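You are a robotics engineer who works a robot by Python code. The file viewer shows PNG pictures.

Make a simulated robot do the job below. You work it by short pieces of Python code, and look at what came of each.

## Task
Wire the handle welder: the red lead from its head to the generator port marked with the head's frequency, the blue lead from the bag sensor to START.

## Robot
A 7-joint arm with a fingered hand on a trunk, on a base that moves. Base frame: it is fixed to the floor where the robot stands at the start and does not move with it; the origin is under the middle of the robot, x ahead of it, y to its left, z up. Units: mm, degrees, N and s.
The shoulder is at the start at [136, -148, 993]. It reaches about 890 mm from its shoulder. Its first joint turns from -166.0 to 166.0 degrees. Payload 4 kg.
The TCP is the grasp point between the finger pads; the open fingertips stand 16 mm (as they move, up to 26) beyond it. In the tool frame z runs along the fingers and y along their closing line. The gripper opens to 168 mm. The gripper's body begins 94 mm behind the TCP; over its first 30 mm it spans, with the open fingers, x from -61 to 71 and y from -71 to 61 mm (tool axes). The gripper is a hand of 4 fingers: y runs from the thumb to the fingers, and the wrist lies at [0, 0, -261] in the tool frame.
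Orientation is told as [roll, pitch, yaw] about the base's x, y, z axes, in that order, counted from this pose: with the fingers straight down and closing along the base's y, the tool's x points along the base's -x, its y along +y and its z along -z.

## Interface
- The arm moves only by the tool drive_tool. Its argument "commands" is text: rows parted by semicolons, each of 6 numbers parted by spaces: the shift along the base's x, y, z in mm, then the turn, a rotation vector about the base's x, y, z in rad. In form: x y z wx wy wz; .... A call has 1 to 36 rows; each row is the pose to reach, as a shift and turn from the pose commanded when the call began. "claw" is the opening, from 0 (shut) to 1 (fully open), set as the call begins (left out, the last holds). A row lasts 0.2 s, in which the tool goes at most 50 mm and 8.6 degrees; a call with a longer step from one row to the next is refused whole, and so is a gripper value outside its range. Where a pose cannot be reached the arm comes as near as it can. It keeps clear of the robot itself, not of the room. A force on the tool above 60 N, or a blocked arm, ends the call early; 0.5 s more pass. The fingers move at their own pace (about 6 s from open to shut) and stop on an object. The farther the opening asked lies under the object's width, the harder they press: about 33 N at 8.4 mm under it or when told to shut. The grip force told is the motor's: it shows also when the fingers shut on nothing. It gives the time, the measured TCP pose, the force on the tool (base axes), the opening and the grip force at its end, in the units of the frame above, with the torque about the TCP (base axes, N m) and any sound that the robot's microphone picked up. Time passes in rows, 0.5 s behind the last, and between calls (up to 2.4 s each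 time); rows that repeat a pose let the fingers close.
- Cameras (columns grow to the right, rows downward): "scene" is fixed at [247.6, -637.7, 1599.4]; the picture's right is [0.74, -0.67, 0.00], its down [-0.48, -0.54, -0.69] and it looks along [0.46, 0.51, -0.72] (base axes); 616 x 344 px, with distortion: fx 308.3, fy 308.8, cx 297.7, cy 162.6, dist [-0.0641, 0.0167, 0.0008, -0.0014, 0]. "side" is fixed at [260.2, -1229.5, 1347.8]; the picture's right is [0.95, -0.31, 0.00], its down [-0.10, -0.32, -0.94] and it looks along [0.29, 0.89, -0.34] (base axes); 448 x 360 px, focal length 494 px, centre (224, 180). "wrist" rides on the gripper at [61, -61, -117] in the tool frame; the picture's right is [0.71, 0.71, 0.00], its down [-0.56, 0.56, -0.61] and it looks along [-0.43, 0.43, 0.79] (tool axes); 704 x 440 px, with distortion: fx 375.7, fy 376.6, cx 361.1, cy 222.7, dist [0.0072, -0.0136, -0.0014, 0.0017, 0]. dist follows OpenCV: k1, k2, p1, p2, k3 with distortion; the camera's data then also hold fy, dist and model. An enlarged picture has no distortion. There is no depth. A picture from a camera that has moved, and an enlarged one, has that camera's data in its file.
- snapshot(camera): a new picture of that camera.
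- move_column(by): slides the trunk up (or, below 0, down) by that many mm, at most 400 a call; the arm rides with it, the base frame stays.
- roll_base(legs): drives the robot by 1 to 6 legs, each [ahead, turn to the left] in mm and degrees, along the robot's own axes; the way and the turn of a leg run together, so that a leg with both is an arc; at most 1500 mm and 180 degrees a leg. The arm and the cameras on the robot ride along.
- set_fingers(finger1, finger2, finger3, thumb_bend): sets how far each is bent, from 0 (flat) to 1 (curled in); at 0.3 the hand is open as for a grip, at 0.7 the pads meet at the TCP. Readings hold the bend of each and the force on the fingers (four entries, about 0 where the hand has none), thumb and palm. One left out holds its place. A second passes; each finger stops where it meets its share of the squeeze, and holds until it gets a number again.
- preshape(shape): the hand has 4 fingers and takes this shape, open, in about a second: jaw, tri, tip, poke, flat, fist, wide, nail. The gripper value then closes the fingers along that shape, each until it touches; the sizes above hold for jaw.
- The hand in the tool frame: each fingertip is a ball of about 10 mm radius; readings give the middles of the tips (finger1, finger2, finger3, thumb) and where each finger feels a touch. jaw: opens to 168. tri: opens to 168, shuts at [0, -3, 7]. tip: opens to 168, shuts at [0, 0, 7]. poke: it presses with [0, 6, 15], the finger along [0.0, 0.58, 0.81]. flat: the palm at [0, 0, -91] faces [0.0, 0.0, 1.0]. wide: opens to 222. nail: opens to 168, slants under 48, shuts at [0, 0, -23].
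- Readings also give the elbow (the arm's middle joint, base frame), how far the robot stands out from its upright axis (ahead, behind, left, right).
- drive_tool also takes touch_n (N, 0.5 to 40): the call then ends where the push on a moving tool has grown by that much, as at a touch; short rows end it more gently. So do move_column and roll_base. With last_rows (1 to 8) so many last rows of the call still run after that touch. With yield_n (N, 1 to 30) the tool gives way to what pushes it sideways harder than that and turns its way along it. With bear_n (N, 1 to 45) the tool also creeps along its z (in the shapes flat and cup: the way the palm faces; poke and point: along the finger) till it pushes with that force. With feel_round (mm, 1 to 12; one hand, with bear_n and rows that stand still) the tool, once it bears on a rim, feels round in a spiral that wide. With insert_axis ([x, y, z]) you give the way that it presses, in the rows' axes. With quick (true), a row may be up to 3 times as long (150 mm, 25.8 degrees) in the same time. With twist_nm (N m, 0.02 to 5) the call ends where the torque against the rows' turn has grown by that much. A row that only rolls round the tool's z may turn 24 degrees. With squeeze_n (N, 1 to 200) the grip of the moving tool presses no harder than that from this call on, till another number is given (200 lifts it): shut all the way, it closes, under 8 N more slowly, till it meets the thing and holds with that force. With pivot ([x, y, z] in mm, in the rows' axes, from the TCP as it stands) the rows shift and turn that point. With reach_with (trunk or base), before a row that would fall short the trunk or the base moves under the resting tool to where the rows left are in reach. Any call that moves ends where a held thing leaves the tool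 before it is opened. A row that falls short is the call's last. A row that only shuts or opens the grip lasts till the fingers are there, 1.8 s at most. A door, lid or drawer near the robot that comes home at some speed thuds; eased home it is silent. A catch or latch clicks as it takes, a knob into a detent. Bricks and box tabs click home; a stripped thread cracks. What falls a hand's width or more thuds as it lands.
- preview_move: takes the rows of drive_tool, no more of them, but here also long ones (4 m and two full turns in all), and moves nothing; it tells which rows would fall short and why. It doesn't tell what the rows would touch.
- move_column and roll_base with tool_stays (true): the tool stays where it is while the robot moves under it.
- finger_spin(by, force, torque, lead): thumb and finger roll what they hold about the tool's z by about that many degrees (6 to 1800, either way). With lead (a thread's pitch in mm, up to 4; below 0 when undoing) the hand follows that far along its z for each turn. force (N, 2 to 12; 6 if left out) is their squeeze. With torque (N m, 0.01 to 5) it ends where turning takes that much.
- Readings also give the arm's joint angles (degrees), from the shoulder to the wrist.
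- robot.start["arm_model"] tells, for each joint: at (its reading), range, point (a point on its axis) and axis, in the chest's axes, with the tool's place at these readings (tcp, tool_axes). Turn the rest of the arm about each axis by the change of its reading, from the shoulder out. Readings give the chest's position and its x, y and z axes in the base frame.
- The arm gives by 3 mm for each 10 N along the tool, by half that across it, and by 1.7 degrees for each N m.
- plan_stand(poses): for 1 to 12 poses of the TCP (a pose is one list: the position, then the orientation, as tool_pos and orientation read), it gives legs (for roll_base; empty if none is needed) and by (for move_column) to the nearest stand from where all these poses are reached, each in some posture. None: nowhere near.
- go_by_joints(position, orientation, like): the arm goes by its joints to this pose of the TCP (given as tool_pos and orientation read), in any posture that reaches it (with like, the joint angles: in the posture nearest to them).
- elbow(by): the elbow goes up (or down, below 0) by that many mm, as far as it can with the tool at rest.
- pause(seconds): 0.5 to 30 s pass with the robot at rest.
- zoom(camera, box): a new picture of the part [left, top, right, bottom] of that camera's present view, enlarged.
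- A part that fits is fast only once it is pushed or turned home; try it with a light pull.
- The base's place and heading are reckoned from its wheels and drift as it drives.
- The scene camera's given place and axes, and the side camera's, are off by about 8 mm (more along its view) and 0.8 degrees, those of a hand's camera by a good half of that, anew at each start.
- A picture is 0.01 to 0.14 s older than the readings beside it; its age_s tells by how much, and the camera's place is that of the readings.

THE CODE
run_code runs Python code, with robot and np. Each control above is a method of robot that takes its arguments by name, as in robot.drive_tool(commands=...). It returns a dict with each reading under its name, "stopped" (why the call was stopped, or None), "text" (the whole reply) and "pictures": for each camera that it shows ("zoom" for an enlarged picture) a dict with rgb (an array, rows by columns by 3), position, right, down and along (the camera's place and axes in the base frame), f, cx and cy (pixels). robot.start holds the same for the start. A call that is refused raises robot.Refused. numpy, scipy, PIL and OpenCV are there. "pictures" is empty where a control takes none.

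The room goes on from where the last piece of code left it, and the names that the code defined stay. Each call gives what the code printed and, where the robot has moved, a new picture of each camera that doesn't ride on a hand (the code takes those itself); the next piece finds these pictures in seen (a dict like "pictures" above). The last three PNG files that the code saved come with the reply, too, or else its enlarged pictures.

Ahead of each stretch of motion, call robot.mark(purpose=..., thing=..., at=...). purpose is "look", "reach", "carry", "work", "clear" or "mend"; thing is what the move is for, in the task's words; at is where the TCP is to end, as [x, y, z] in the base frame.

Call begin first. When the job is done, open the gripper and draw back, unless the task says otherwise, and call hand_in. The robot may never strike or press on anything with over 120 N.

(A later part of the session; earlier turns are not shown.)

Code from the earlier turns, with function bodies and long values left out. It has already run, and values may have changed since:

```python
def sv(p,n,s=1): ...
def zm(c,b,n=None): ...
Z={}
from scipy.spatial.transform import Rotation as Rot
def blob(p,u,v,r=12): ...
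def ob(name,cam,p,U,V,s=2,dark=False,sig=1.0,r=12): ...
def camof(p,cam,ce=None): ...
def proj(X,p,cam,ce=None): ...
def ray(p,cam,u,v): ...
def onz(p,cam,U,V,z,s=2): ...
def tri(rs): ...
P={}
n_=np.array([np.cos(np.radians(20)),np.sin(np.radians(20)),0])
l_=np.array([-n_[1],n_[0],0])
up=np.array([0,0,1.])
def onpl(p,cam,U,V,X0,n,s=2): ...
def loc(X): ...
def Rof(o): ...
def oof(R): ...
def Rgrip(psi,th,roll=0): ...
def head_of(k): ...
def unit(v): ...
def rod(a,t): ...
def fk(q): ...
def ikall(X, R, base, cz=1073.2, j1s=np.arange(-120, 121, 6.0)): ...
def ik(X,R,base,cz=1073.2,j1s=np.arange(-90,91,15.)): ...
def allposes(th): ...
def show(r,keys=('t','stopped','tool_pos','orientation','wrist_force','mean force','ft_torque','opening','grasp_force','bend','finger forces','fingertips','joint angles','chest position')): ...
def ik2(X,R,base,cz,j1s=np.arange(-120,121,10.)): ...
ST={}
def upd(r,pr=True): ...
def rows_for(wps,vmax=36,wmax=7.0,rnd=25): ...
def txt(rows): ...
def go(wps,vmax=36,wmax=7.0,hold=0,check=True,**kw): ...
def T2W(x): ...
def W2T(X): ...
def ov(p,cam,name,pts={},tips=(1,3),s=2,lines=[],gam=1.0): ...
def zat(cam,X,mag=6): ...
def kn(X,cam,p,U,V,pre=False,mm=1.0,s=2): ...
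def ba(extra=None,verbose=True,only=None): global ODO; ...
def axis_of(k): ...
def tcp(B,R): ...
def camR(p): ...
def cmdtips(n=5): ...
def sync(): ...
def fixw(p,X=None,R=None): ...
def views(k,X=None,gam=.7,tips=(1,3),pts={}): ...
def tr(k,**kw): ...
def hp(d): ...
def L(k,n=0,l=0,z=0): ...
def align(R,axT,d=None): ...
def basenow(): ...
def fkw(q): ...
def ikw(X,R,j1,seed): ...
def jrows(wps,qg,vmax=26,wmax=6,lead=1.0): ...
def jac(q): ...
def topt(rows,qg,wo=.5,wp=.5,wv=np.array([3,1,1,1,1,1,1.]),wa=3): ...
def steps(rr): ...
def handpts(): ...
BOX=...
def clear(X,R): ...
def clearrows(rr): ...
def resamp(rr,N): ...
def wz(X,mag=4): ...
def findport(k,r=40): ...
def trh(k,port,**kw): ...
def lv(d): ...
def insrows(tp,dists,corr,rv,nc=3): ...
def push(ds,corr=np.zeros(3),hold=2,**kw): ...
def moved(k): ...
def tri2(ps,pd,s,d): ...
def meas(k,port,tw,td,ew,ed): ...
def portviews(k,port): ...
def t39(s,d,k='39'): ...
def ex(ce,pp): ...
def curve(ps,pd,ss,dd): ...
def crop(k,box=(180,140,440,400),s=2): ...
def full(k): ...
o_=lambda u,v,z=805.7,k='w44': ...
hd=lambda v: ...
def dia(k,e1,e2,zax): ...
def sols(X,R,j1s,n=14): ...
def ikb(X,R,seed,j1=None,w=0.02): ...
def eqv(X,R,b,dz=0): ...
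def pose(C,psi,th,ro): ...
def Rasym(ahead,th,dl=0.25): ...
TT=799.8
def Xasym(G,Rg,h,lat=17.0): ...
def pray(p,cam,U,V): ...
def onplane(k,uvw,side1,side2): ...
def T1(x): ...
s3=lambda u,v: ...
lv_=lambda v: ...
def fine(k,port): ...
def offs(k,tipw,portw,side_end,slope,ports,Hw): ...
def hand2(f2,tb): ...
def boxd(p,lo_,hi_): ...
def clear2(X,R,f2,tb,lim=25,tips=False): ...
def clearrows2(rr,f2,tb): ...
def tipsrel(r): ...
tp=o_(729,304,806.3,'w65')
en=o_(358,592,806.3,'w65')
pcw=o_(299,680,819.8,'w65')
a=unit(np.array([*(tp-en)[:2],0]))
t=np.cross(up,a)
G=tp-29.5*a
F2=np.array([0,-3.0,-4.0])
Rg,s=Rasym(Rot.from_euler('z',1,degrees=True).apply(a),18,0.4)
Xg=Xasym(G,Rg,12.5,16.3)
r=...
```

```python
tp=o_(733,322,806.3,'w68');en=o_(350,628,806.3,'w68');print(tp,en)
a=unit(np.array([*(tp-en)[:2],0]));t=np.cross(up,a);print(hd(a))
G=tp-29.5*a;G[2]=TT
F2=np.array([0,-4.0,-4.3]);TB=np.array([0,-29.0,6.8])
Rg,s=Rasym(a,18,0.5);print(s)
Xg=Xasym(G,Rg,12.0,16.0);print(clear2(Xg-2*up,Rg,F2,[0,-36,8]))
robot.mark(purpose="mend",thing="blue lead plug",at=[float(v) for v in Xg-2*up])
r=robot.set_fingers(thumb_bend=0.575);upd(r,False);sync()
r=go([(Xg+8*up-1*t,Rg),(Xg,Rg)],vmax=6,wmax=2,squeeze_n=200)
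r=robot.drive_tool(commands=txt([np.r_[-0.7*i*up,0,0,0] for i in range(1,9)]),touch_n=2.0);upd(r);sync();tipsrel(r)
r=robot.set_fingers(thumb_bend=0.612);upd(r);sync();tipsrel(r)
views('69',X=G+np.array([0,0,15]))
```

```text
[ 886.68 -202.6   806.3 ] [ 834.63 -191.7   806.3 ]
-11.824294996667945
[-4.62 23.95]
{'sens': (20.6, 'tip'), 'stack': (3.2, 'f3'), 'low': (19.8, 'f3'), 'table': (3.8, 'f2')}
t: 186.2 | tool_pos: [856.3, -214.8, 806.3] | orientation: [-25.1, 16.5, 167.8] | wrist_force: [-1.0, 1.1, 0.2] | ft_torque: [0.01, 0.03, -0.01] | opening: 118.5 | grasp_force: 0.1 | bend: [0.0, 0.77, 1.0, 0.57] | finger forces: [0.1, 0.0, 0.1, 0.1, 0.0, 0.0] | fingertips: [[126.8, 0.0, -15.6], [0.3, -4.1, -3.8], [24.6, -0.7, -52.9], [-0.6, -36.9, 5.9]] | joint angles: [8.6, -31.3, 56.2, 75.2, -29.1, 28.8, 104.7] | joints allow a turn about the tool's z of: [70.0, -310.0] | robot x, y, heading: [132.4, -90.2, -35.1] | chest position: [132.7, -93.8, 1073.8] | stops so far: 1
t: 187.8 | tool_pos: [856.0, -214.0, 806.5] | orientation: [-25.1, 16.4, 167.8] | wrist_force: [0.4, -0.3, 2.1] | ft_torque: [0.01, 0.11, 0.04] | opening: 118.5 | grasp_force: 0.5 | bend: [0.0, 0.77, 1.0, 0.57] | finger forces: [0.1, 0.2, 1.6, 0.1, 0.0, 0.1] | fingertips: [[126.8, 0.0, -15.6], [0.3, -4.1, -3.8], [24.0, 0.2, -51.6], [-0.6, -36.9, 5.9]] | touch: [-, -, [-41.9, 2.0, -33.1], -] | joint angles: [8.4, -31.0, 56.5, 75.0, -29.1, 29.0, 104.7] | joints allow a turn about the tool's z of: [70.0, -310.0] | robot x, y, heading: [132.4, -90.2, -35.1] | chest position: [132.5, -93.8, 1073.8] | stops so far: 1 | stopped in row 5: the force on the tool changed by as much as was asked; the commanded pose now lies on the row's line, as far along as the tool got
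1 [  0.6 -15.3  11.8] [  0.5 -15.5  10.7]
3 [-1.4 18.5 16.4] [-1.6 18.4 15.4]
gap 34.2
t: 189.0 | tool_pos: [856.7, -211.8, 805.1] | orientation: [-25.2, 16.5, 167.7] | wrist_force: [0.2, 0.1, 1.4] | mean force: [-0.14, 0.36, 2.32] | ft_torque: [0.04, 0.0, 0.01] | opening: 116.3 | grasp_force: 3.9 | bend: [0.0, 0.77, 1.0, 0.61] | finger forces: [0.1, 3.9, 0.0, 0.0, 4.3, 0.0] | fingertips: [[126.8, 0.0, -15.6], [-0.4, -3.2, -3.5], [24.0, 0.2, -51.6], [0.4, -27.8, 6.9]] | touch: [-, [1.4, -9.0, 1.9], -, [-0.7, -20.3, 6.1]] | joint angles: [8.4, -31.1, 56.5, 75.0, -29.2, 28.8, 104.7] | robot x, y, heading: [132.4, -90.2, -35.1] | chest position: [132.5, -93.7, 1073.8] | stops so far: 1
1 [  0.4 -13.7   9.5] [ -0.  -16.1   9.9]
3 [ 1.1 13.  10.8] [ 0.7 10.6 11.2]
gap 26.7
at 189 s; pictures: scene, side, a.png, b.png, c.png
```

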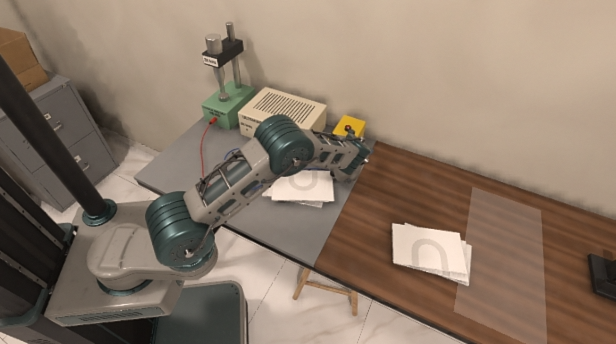

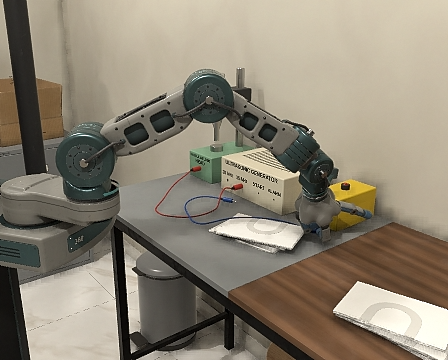

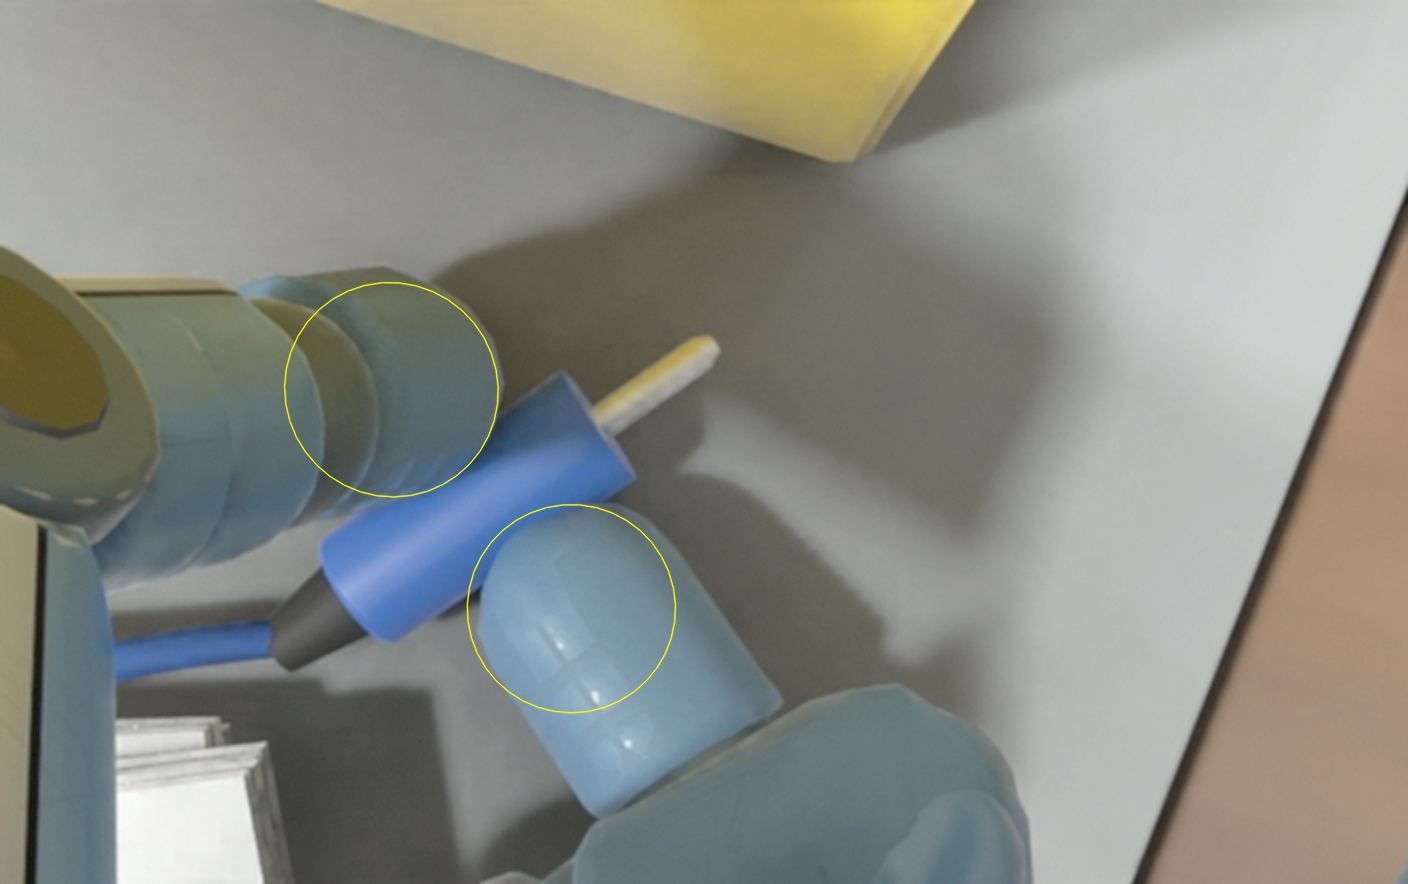

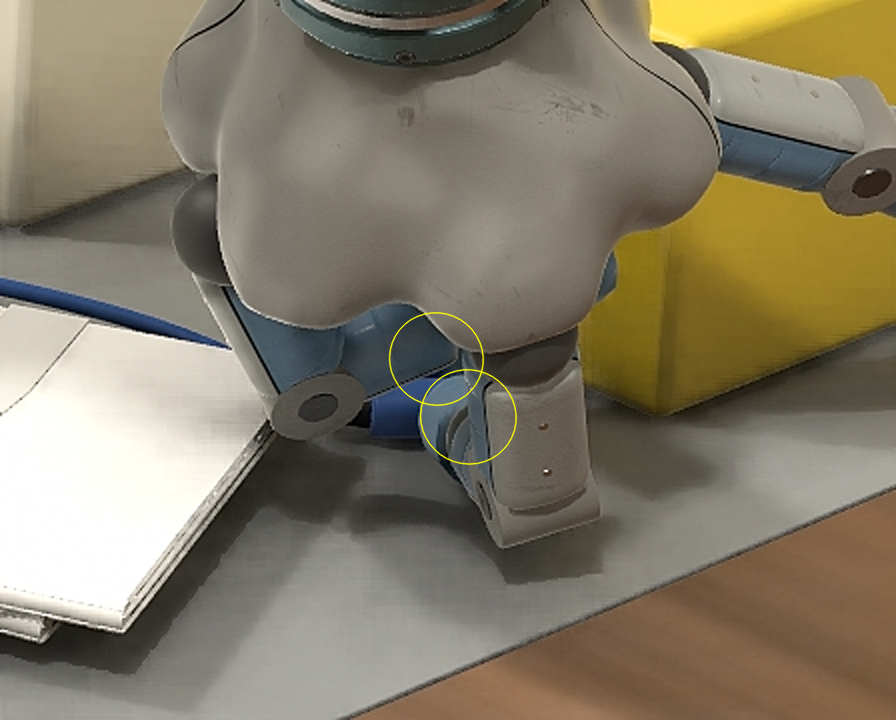

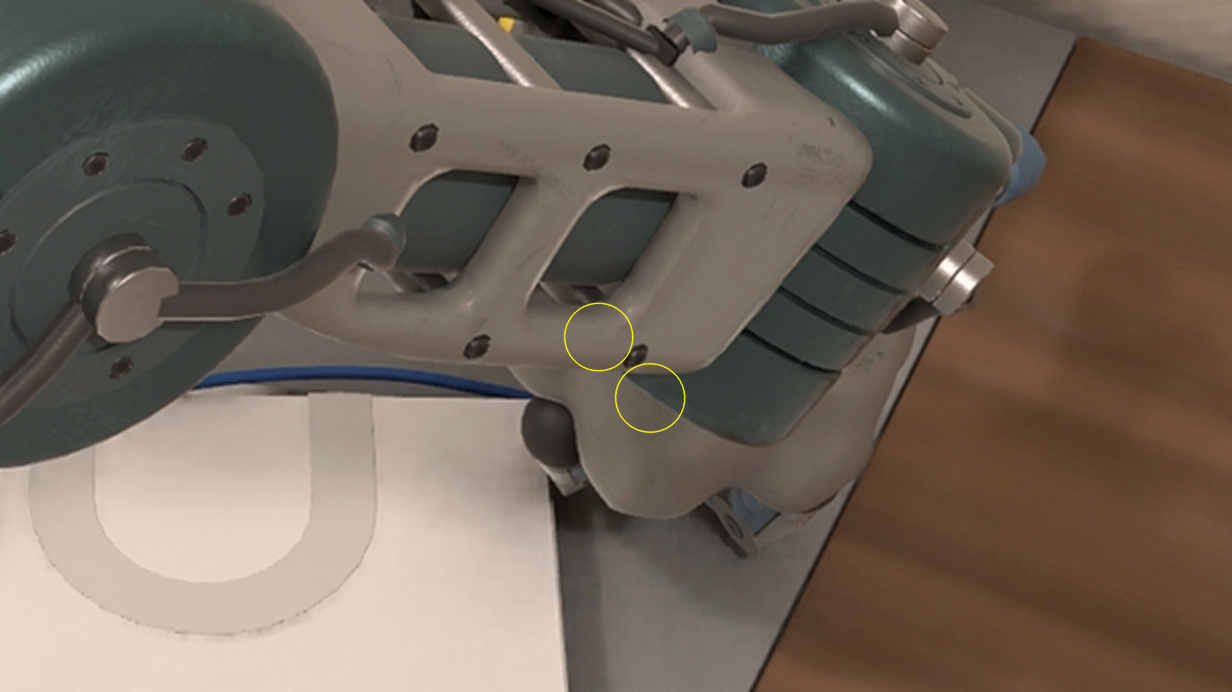

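```python
r=robot.drive_tool(commands=txt([np.r_[z*up+f_*a,0,0,0] for z,f_ in ((1.2,0),(2.8,0.3),(4.8,1),(7.5,2),(11,3),(14,3))]));upd(r);sync();tipsrel(r)
views('70',X=T2W(np.array([0,-10,5.])))
print(o_(246,772,819.8,'w69'),pcw)
```

```text
t: 190.4 | tool_pos: [858.7, -215.1, 820.1] | orientation: [-25.1, 16.5, 167.8] | wrist_force: [-0.2, -0.2, -0.1] | ft_torque: [-0.01, 0.0, -0.03] | opening: 116.3 | grasp_force: 3.2 | bend: [0.0, 0.77, 1.0, 0.61] | finger forces: [0.1, 3.4, 0.0, 0.1, 3.3, 0.1] | fingertips: [[126.8, 0.0, -15.6], [0.0, -4.0, -2.7], [24.0, 0.2, -51.6], [0.0, -28.3, 6.2]] | touch: [-, [0.2, -9.1, 0.4], -, [-0.6, -20.1, 6.7]] | joint angles: [8.1, -30.6, 54.9, 74.7, -29.7, 30.5, 105.6] | joints allow a turn about the tool's z of: [70.0, -310.0] | robot x, y, heading: [132.4, -90.2, -35.1] | chest position: [132.5, -93.7, 1073.8] | stops so far: 1
1 [  3.5 -15.5  24.3] [  3.5 -15.3  23.5]
3 [ 3.  10.3 26.4] [ 3.  10.5 25.7]
gap 25.9
[ 825.33 -197.67  819.8 ] [ 828.4  -192.42  819.8 ]
at 190 s; pictures: scene, side, a.png, b.png, c.png
```

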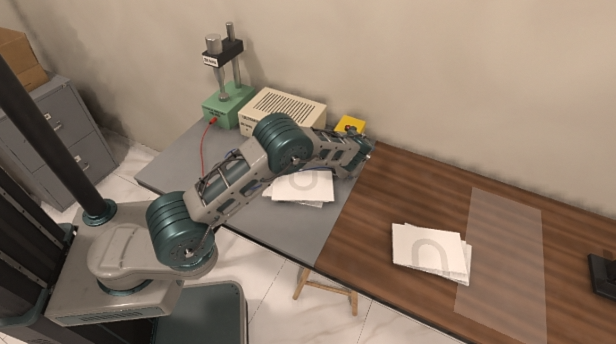

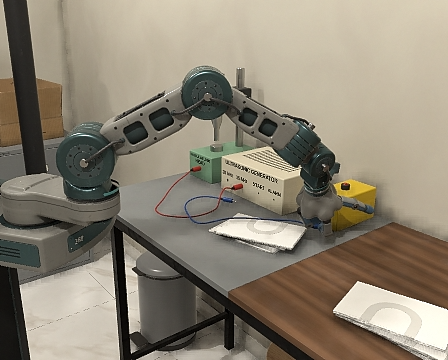

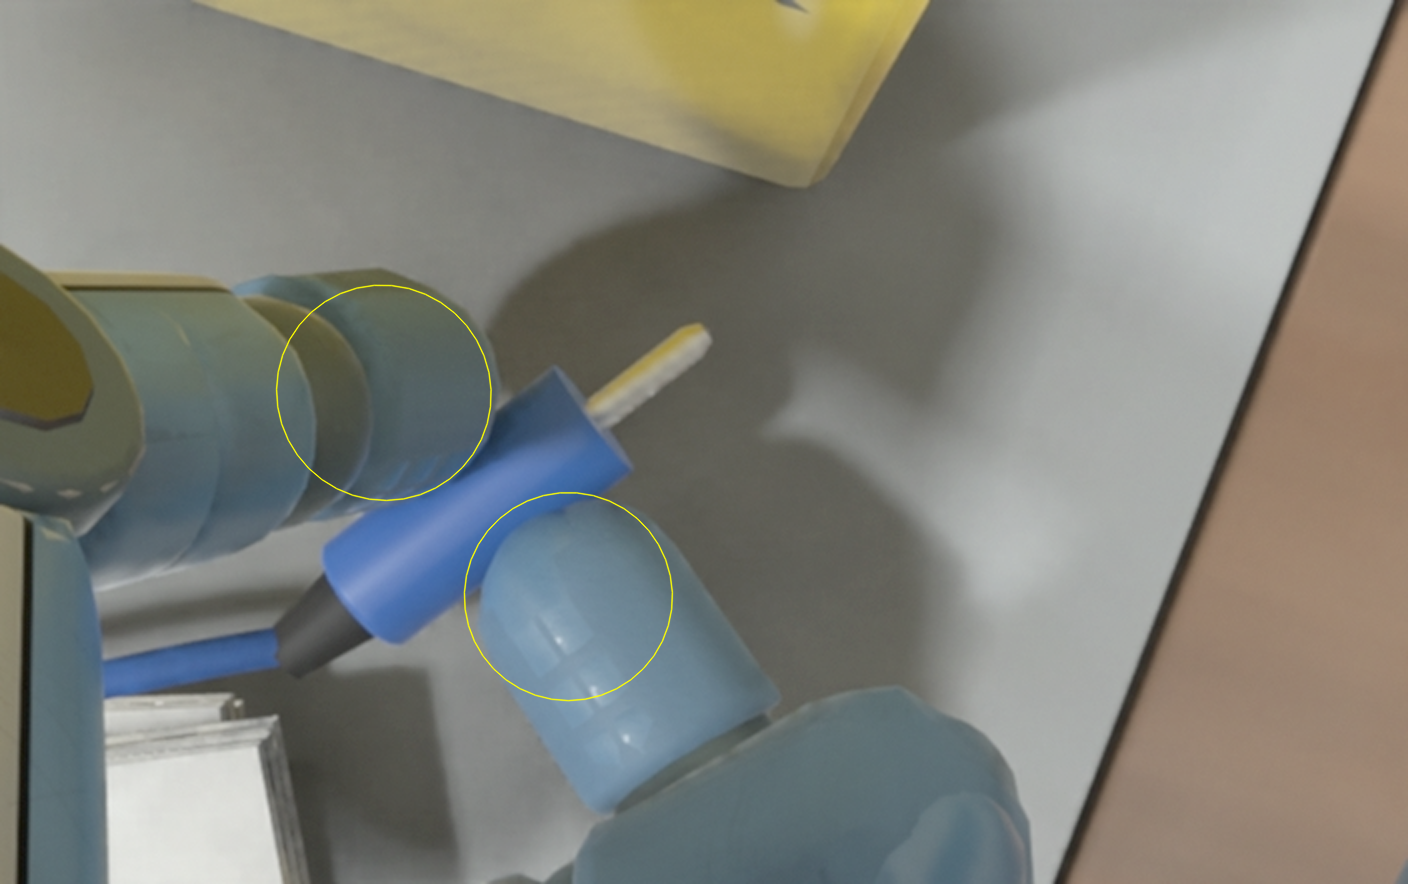

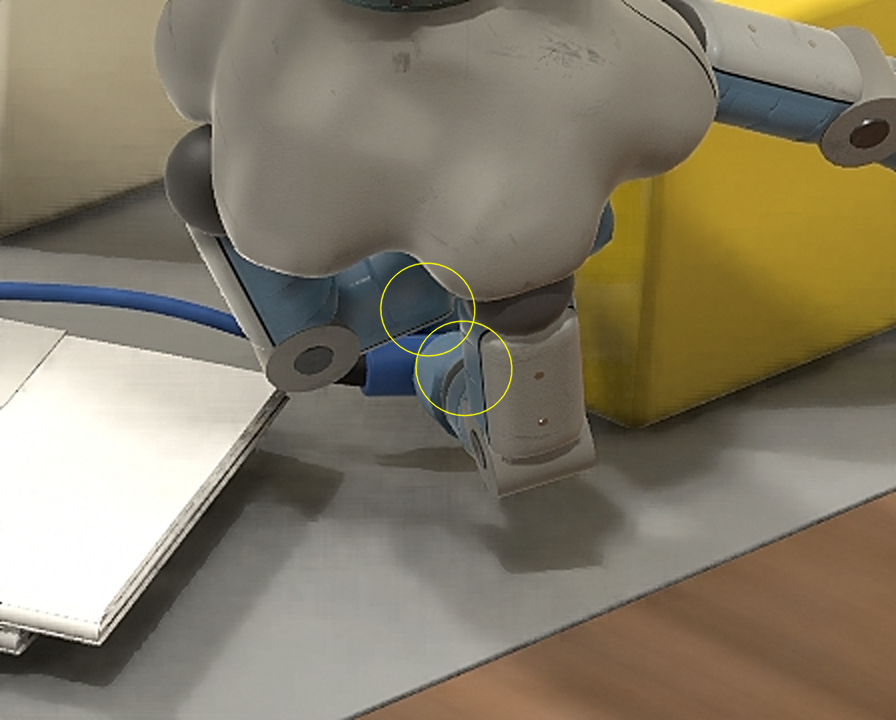

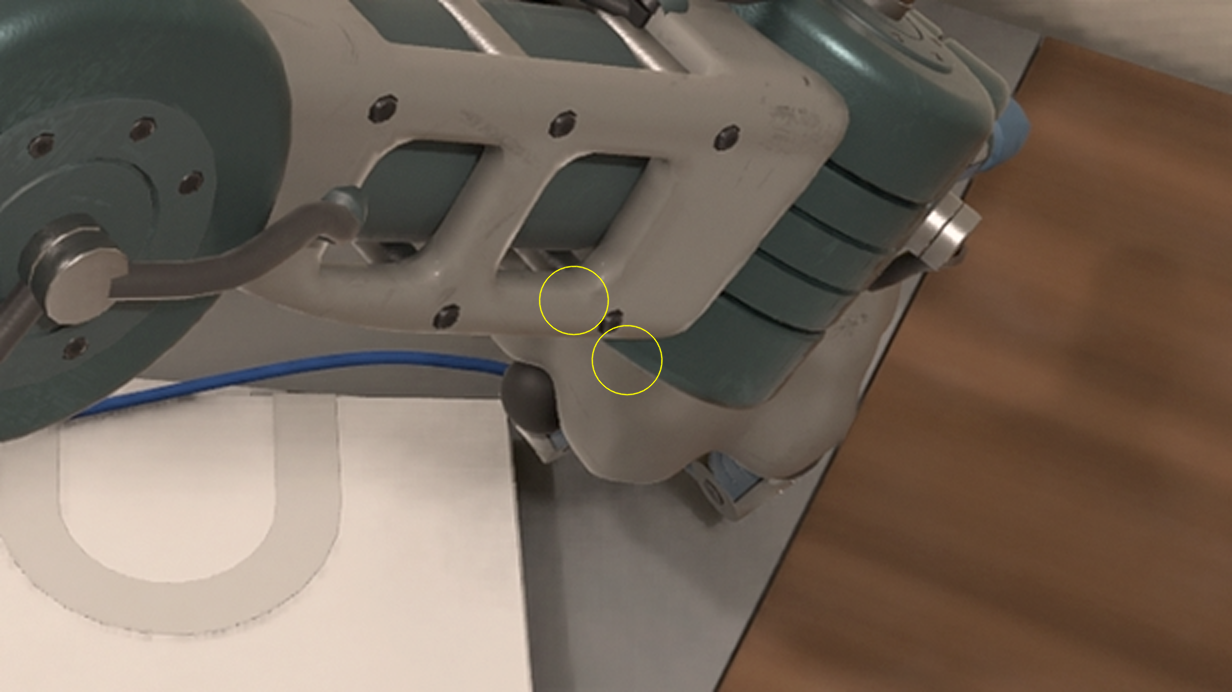

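```python
dzz=ST['X'][2]-np.array(Z['w69']['X'])[2];print(dzz)
tp=o_(705,331,806.3+dzz,'w70');en=o_(288,668,806.3+dzz,'w70')
tipT=W2T(tp);endT=W2T(en);axT=unit(tipT-endT);print(tipT,endT,axT,np.linalg.norm(tp-en))
F2=np.array([0,-3.5,-3.5]);TB=np.array([0,-28.2,6.6]);CT_=(F2+TB)/2
v=CT_-tipT;print('pinch behind tip',-v@axT,'offset',np.linalg.norm(v-(v@axT)*axT))
APX=L('out',0.8,45,0);APX[2]=889.8
dg=unit(n_-l_)
Rc,s=Rasym(dg,36,0.0);print(s,'plug pitch',np.degrees(np.arcsin((Rc@axT)[2])),hd(Rc@axT))
Xc=APX+4.5*dg+24*up-Rc@CT_
print(clear2(Xc-16*up,Rc,F2,TB),np.round(ikb(Xc,Rc,np.array(ST['r']['joint angles']))[0]))
def slerp(R0_,R1_,f): return Rot.from_rotvec(f*Rot.from_matrix(R1_@R0_.T).as_rotvec()).as_matrix()@R0_
Rm=slerp(ST['R'],Rc,0.5);Cn=T2W(CT_)
Xm=Cn-8*n_+18*l_;Xm[2]=APX[2]+22;Xm=Xm-Rm@CT_
wps=[(Xm,Rm),(Xc,Rc)]
rr=rows_for(wps,vmax=12,wmax=4,rnd=12);print(len(rr),clearrows2(rr,F2,TB))
def plugclear(rr):
    m=99
    for w in rr:
        w=np.array(w);X=ST['X']+w[:3];R=Rot.from_rotvec(w[3:]).as_matrix()@ST['R']
        W=np.array([X+R@(tipT-d*axT) for d in (0,15,30,44)]);Lc=(W-P['k35'])@np.array([n_,l_,up]).T
        for k in ('sens','gen'): m=min(m,(boxd(Lc,*BOX[k])-[2,6.5,6.5,6.5]).min())
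    return m
print(plugclear(rr),robot.preview_move(commands=txt(rr))['text'][:100])
```

```text
13.839839800879872
[24.03 -9.57 11.43] [-26.81 -17.11  -1.66] [0.96 0.14 0.25] 53.03374049653924
pinch behind tip 26.366479716951446 offset 4.397722108581184
[-12.15  18.3 ] plug pitch 17.492835436973685 -27.29649759794682
{'sens': (0.1, 'tip')} [  6. -51.  33.  99.  -1.   8. 118.]
16 {'sens': (13.5, 'tip'), 'stack': (19.4, 'f3'), 'table': (17.2, 'tip')}
12.309239657030957 every row is in reach
fingertips at the last pose, as now bent (base frame): [[959.0, -187.0, 993.0]
at 190 s; pictures: scene, side
```

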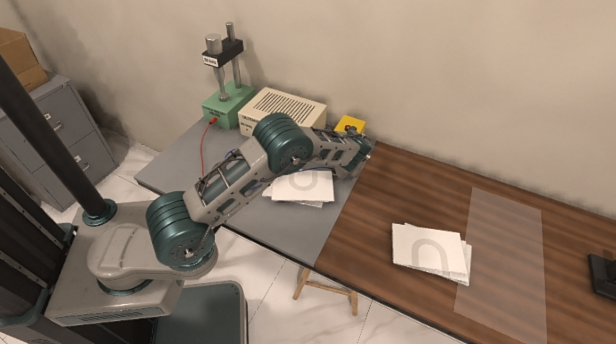

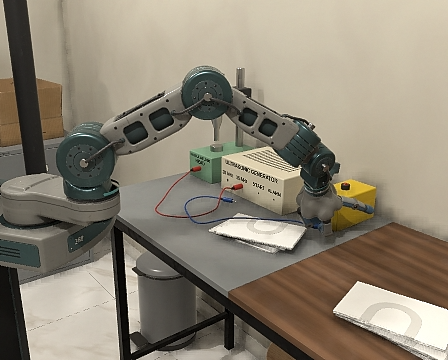

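```python
robot.mark(purpose="mend",thing="blue lead plug, seated deeper in the pinch on the sensor's corner",at=[float(v) for v in Xc-16*up])
r=go(wps,vmax=12,wmax=4);sync()
views('71',X=APX+8*up,pts=dict(A=APX,C=T2W(CT_),t=T2W(tipT),e=T2W(endT)))
```

```text
t: 194.1 | tool_pos: [873.8, -140.3, 910.0] | orientation: [-22.5, 33.8, 154.7] | wrist_force: [0.3, -0.3, 0.0] | ft_torque: [0.0, 0.01, -0.03] | opening: 116.1 | grasp_force: 3.4 | bend: [0.0, 0.76, 1.0, 0.61] | finger forces: [0.1, 3.4, 0.1, 0.0, 3.2, 0.0] | fingertips: [[126.8, 0.0, -15.6], [0.0, -4.0, -2.7], [24.0, 0.2, -51.6], [0.0, -28.3, 6.2]] | touch: [-, [0.0, -8.8, 1.2], -, [-0.3, -20.3, 6.8]] | joint angles: [4.6, -47.9, 32.1, 100.3, -2.1, 7.7, 117.5] | joints allow a turn about the tool's z of: [50.0, -290.0] | robot x, y, heading: [132.4, -90.2, -35.1] | chest position: [132.6, -93.7, 1073.8] | stops so far: 1
at 194 s; pictures: scene, side, a.png, b.png, c.png
```

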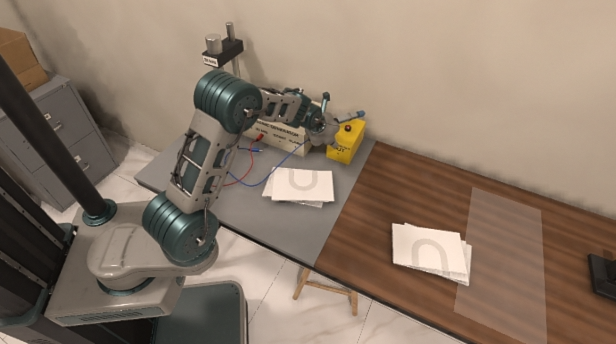

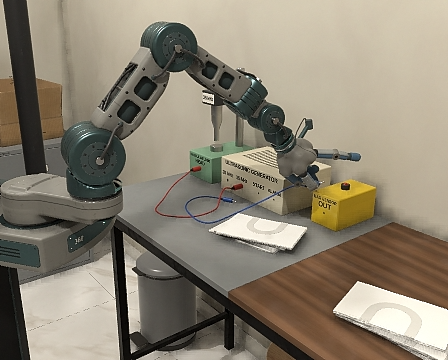

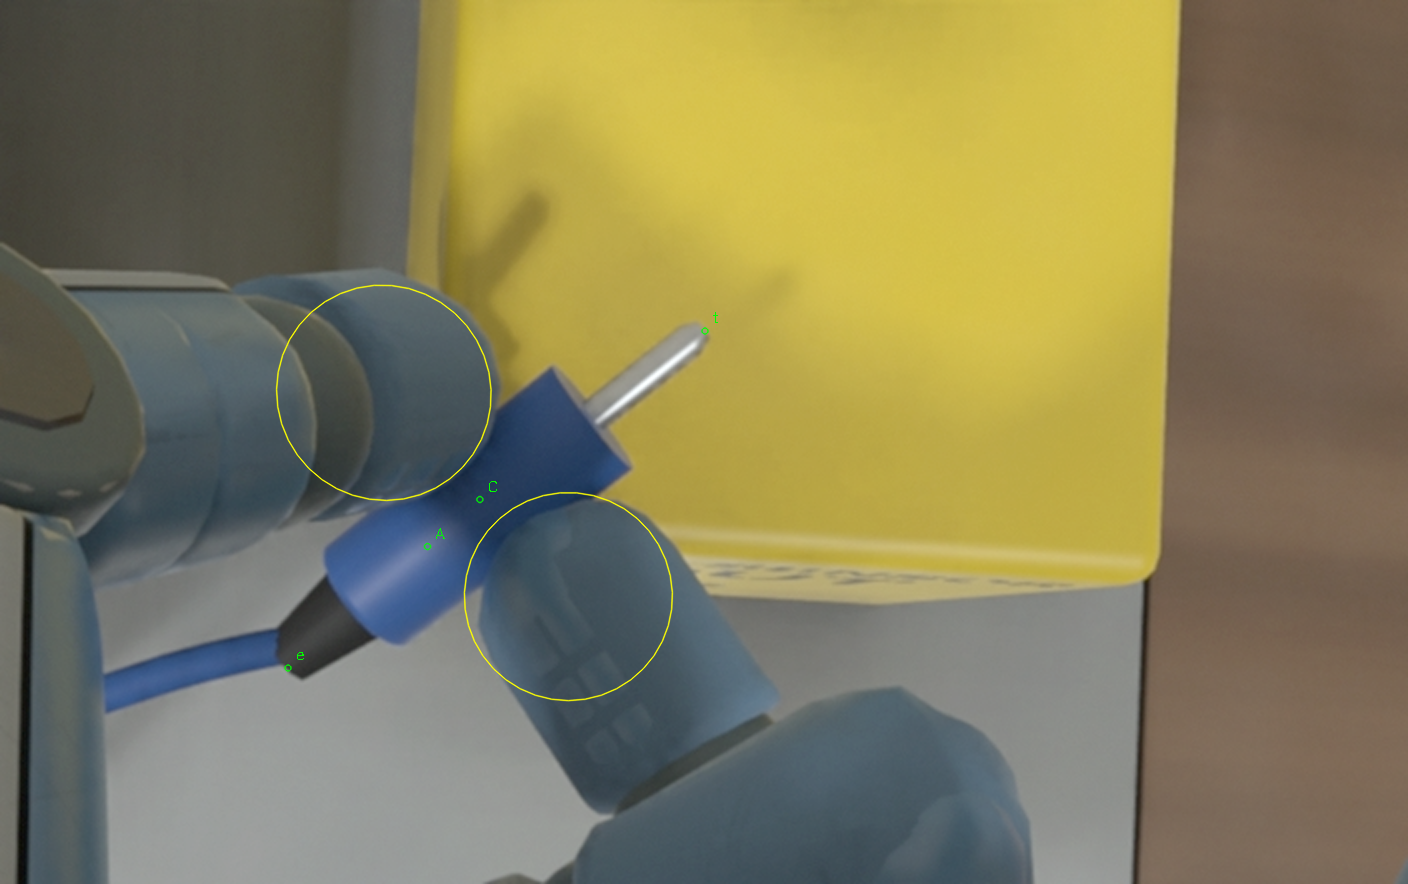

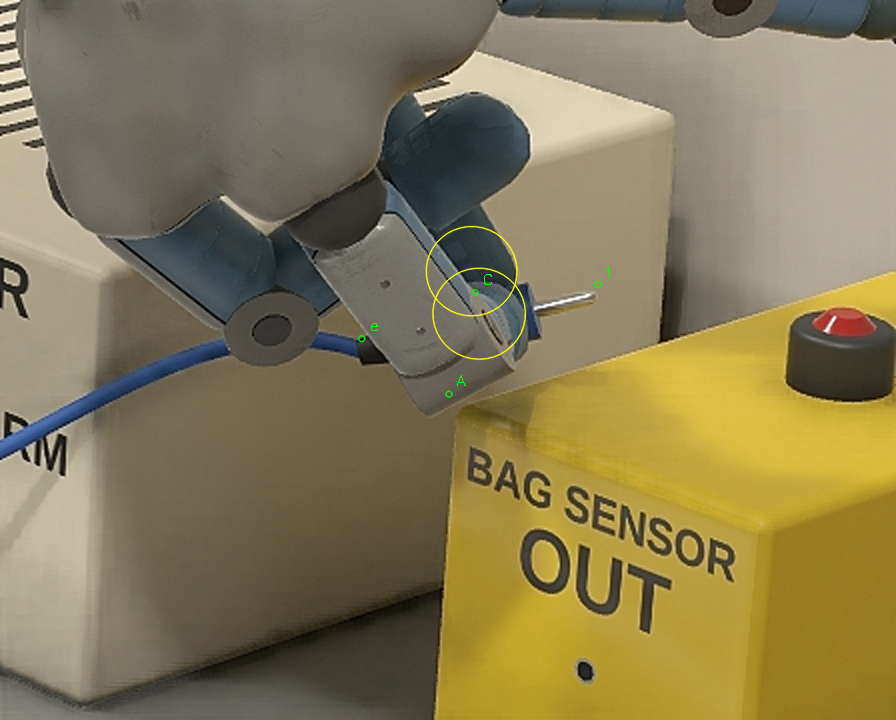

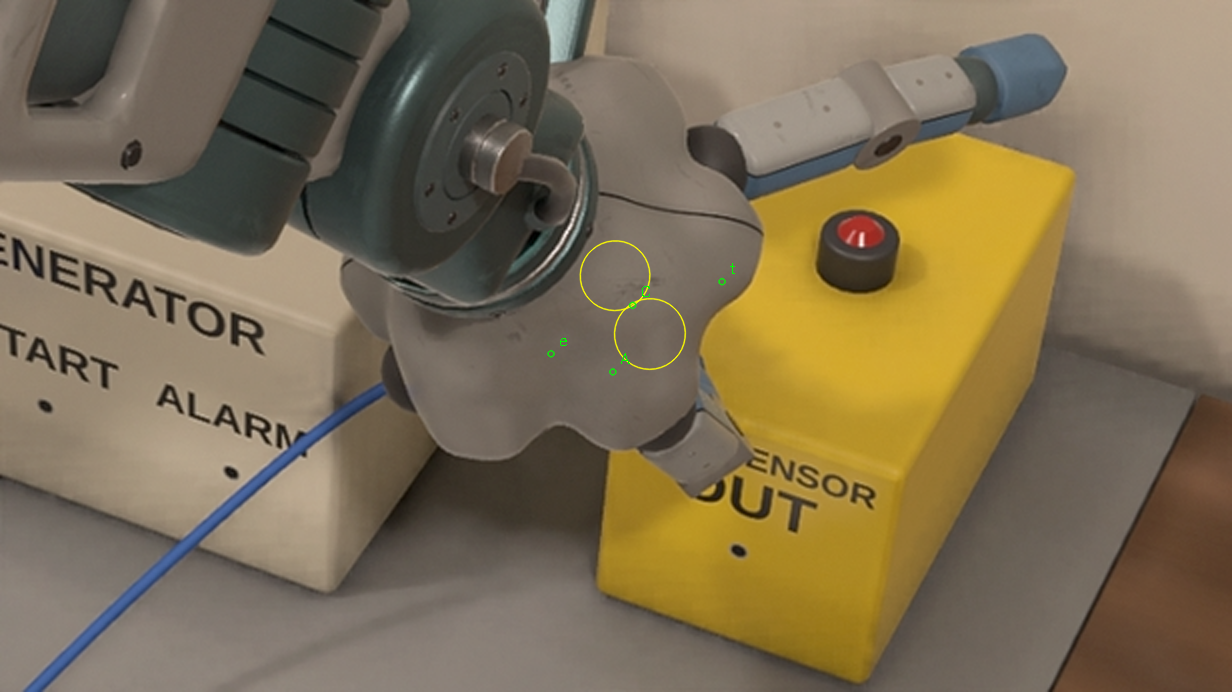

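```python
tp=T1(tr('71',w=(705,331),d=(595,296)));en=T1(tr('71',w=(288,668),d=(362,351)))
print(np.linalg.norm(tp-en),np.degrees(np.arcsin(unit(tp-en)[2])),hd(tp-en))
cr=T1(tr('71',w=(1160,585),d=(768,524),s=(902,468)))
for zt in (887,889.8):
    e1=[o_(u,v,zt-2,'w71') for u,v in [(453,0),(439,280)]];e2=[o_(u,v,zt-3,'w71') for u,v in [(690,553),(1120,583)]];e3=[o_(u,v,zt-2,'w71') for u,v in [(1180,0),(1161,540)]]
    print(zt,[round((e-APX)@l_,1) for e in e1],[round((e-APX)@n_,1) for e in e2],[round((e-APX)@l_,1) for e in e3])
print('bottom',[round((o_(u,v,802,'w71')-APX)@l_,1) for u,v in [(421,0),(407,270)]],[round((o_(u,v,802,'w71')-APX)@n_,1) for u,v in [(712,596),(870,604)]])
print('pinch',lv_(T2W(CT_)-APX))
p=zat('side',APX+10*up,16);Z['d71b']=p;ov(p,'side','a.png',tips=(),s=3,gam=0.8)
```

```text
[ 900.68 -138.47  915.36] [0.65, 0.65] tool [22.8  -8.71 13.35] loc [  60.39 -269.24   76.59]
[ 855.75 -115.02  899.08] [0.14, 0.14] tool [-28.34 -16.17   0.58] loc [  26.19 -231.83   60.31]
53.232271301918395 17.80674402221192 -27.565589640557583
[ 905.58 -206.77  887.33] [0.46, 0.87, 1.01] tool [35.14 62.46 29.31] loc [  41.63 -335.09   48.56]
887 [np.float64(0.2), np.float64(0.0)] [np.float64(1.6), np.float64(1.4)] [np.float64(-90.4), np.float64(-90.7)]
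889.8 [np.float64(0.4), np.float64(0.2)] [np.float64(1.4), np.float64(1.2)] [np.float64(-88.7), np.float64(-89.1)]
bottom [np.float64(-0.2), np.float64(-0.3)] [np.float64(0.6), np.float64(0.9)]
pinch [ 3.11 -2.95 24.2 ]
at 194 s; pictures: a.png
```

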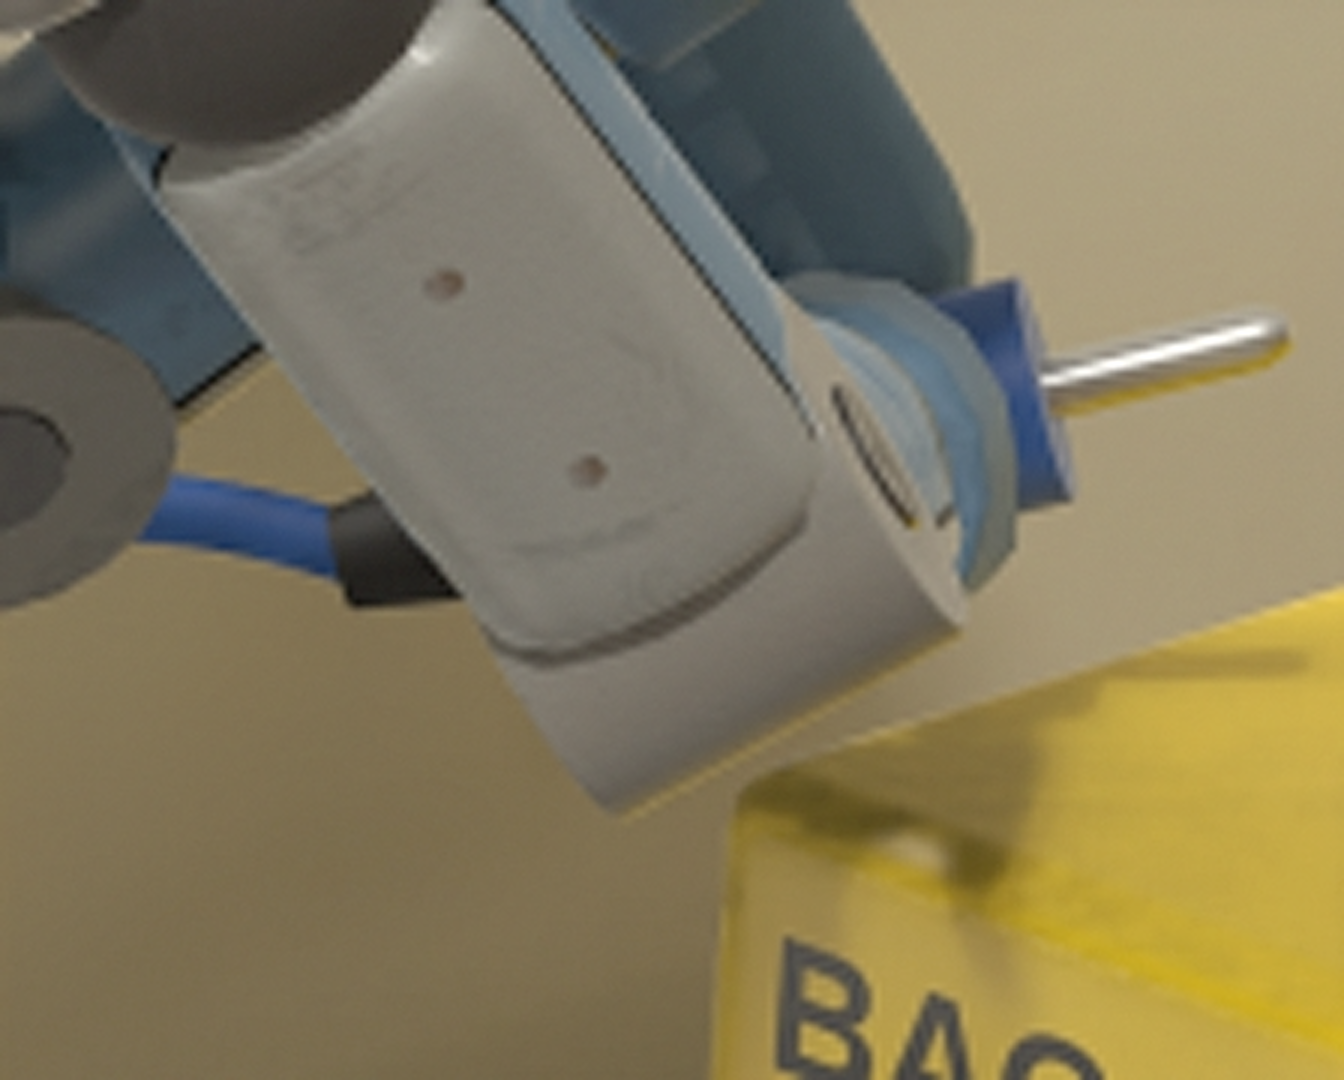

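```python
AP2=APX+1.1*n_+0.1*l_;tl=np.cross(up,dg)
axp=T2W(tipT-31*axT);print('axis lateral',(axp-AP2)@tl,'pinch lateral',(T2W(CT_)-AP2)@tl,'pinch along',(T2W(CT_)-AP2)@dg)
sh=-((axp-AP2)@tl)*tl+(4.0-(T2W(CT_)-AP2)@dg)*dg
h0=T2W(CT_)[2]-AP2[2]
r=robot.drive_tool(commands=txt([np.r_[f_*sh+(h-h0)*up,0,0,0] for f_,h in ((0.5,21),(1,17.5),(1,15),(1,13.3),(1,12),(1,11),(1,10),(1,9),(1,8.2))]),touch_n=9);upd(r);sync()
print('height',T2W(CT_)[2]-AP2[2],(np.array(r['tool_pos'])+ST['R']@CT_)[2]-AP2[2],'gap',np.linalg.norm(np.array(r['fingertips'][1])-np.array(r['fingertips'][3])))
views('72',X=APX+8*up,pts=dict(A=AP2,C=T2W(CT_),t=T2W(tipT),e=T2W(endT)))
p=zat('side',APX+10*up,16);Z['d72b']=p;ov(p,'side','b.png',tips=(),s=3,gam=0.8)
```

```text
axis lateral -1.5946023090367083 pinch lateral -0.7337086856974001 pinch along 3.575783974421124
t: 196.4 | tool_pos: [874.7, -138.1, 893.5] | orientation: [-22.5, 33.8, 154.7] | wrist_force: [-0.8, -0.2, 1.4] | ft_torque: [0.03, 0.01, 0.0] | opening: 117.0 | grasp_force: 4.0 | bend: [0.0, 0.78, 1.0, 0.61] | finger forces: [0.1, 5.0, 0.1, 0.0, 3.0, 0.0] | fingertips: [[126.8, 0.0, -15.6], [0.8, -5.5, -4.5], [23.3, 0.2, -52.7], [-0.1, -30.2, 6.7]] | touch: [-, [-2.5, -9.3, 0.8], -, [-0.5, -21.6, 4.7]] | joint angles: [4.2, -47.7, 34.2, 100.4, -2.0, 5.4, 117.6] | joints allow a turn about the tool's z of: [50.0, -290.0] | robot x, y, heading: [132.4, -90.2, -35.1] | chest position: [132.4, -93.7, 1073.8] | stops so far: 1
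height 7.269021628846531 7.550382433116397 gap 27.135585492117173
at 197 s; pictures: scene, side, a.png, c.png, b.png
```

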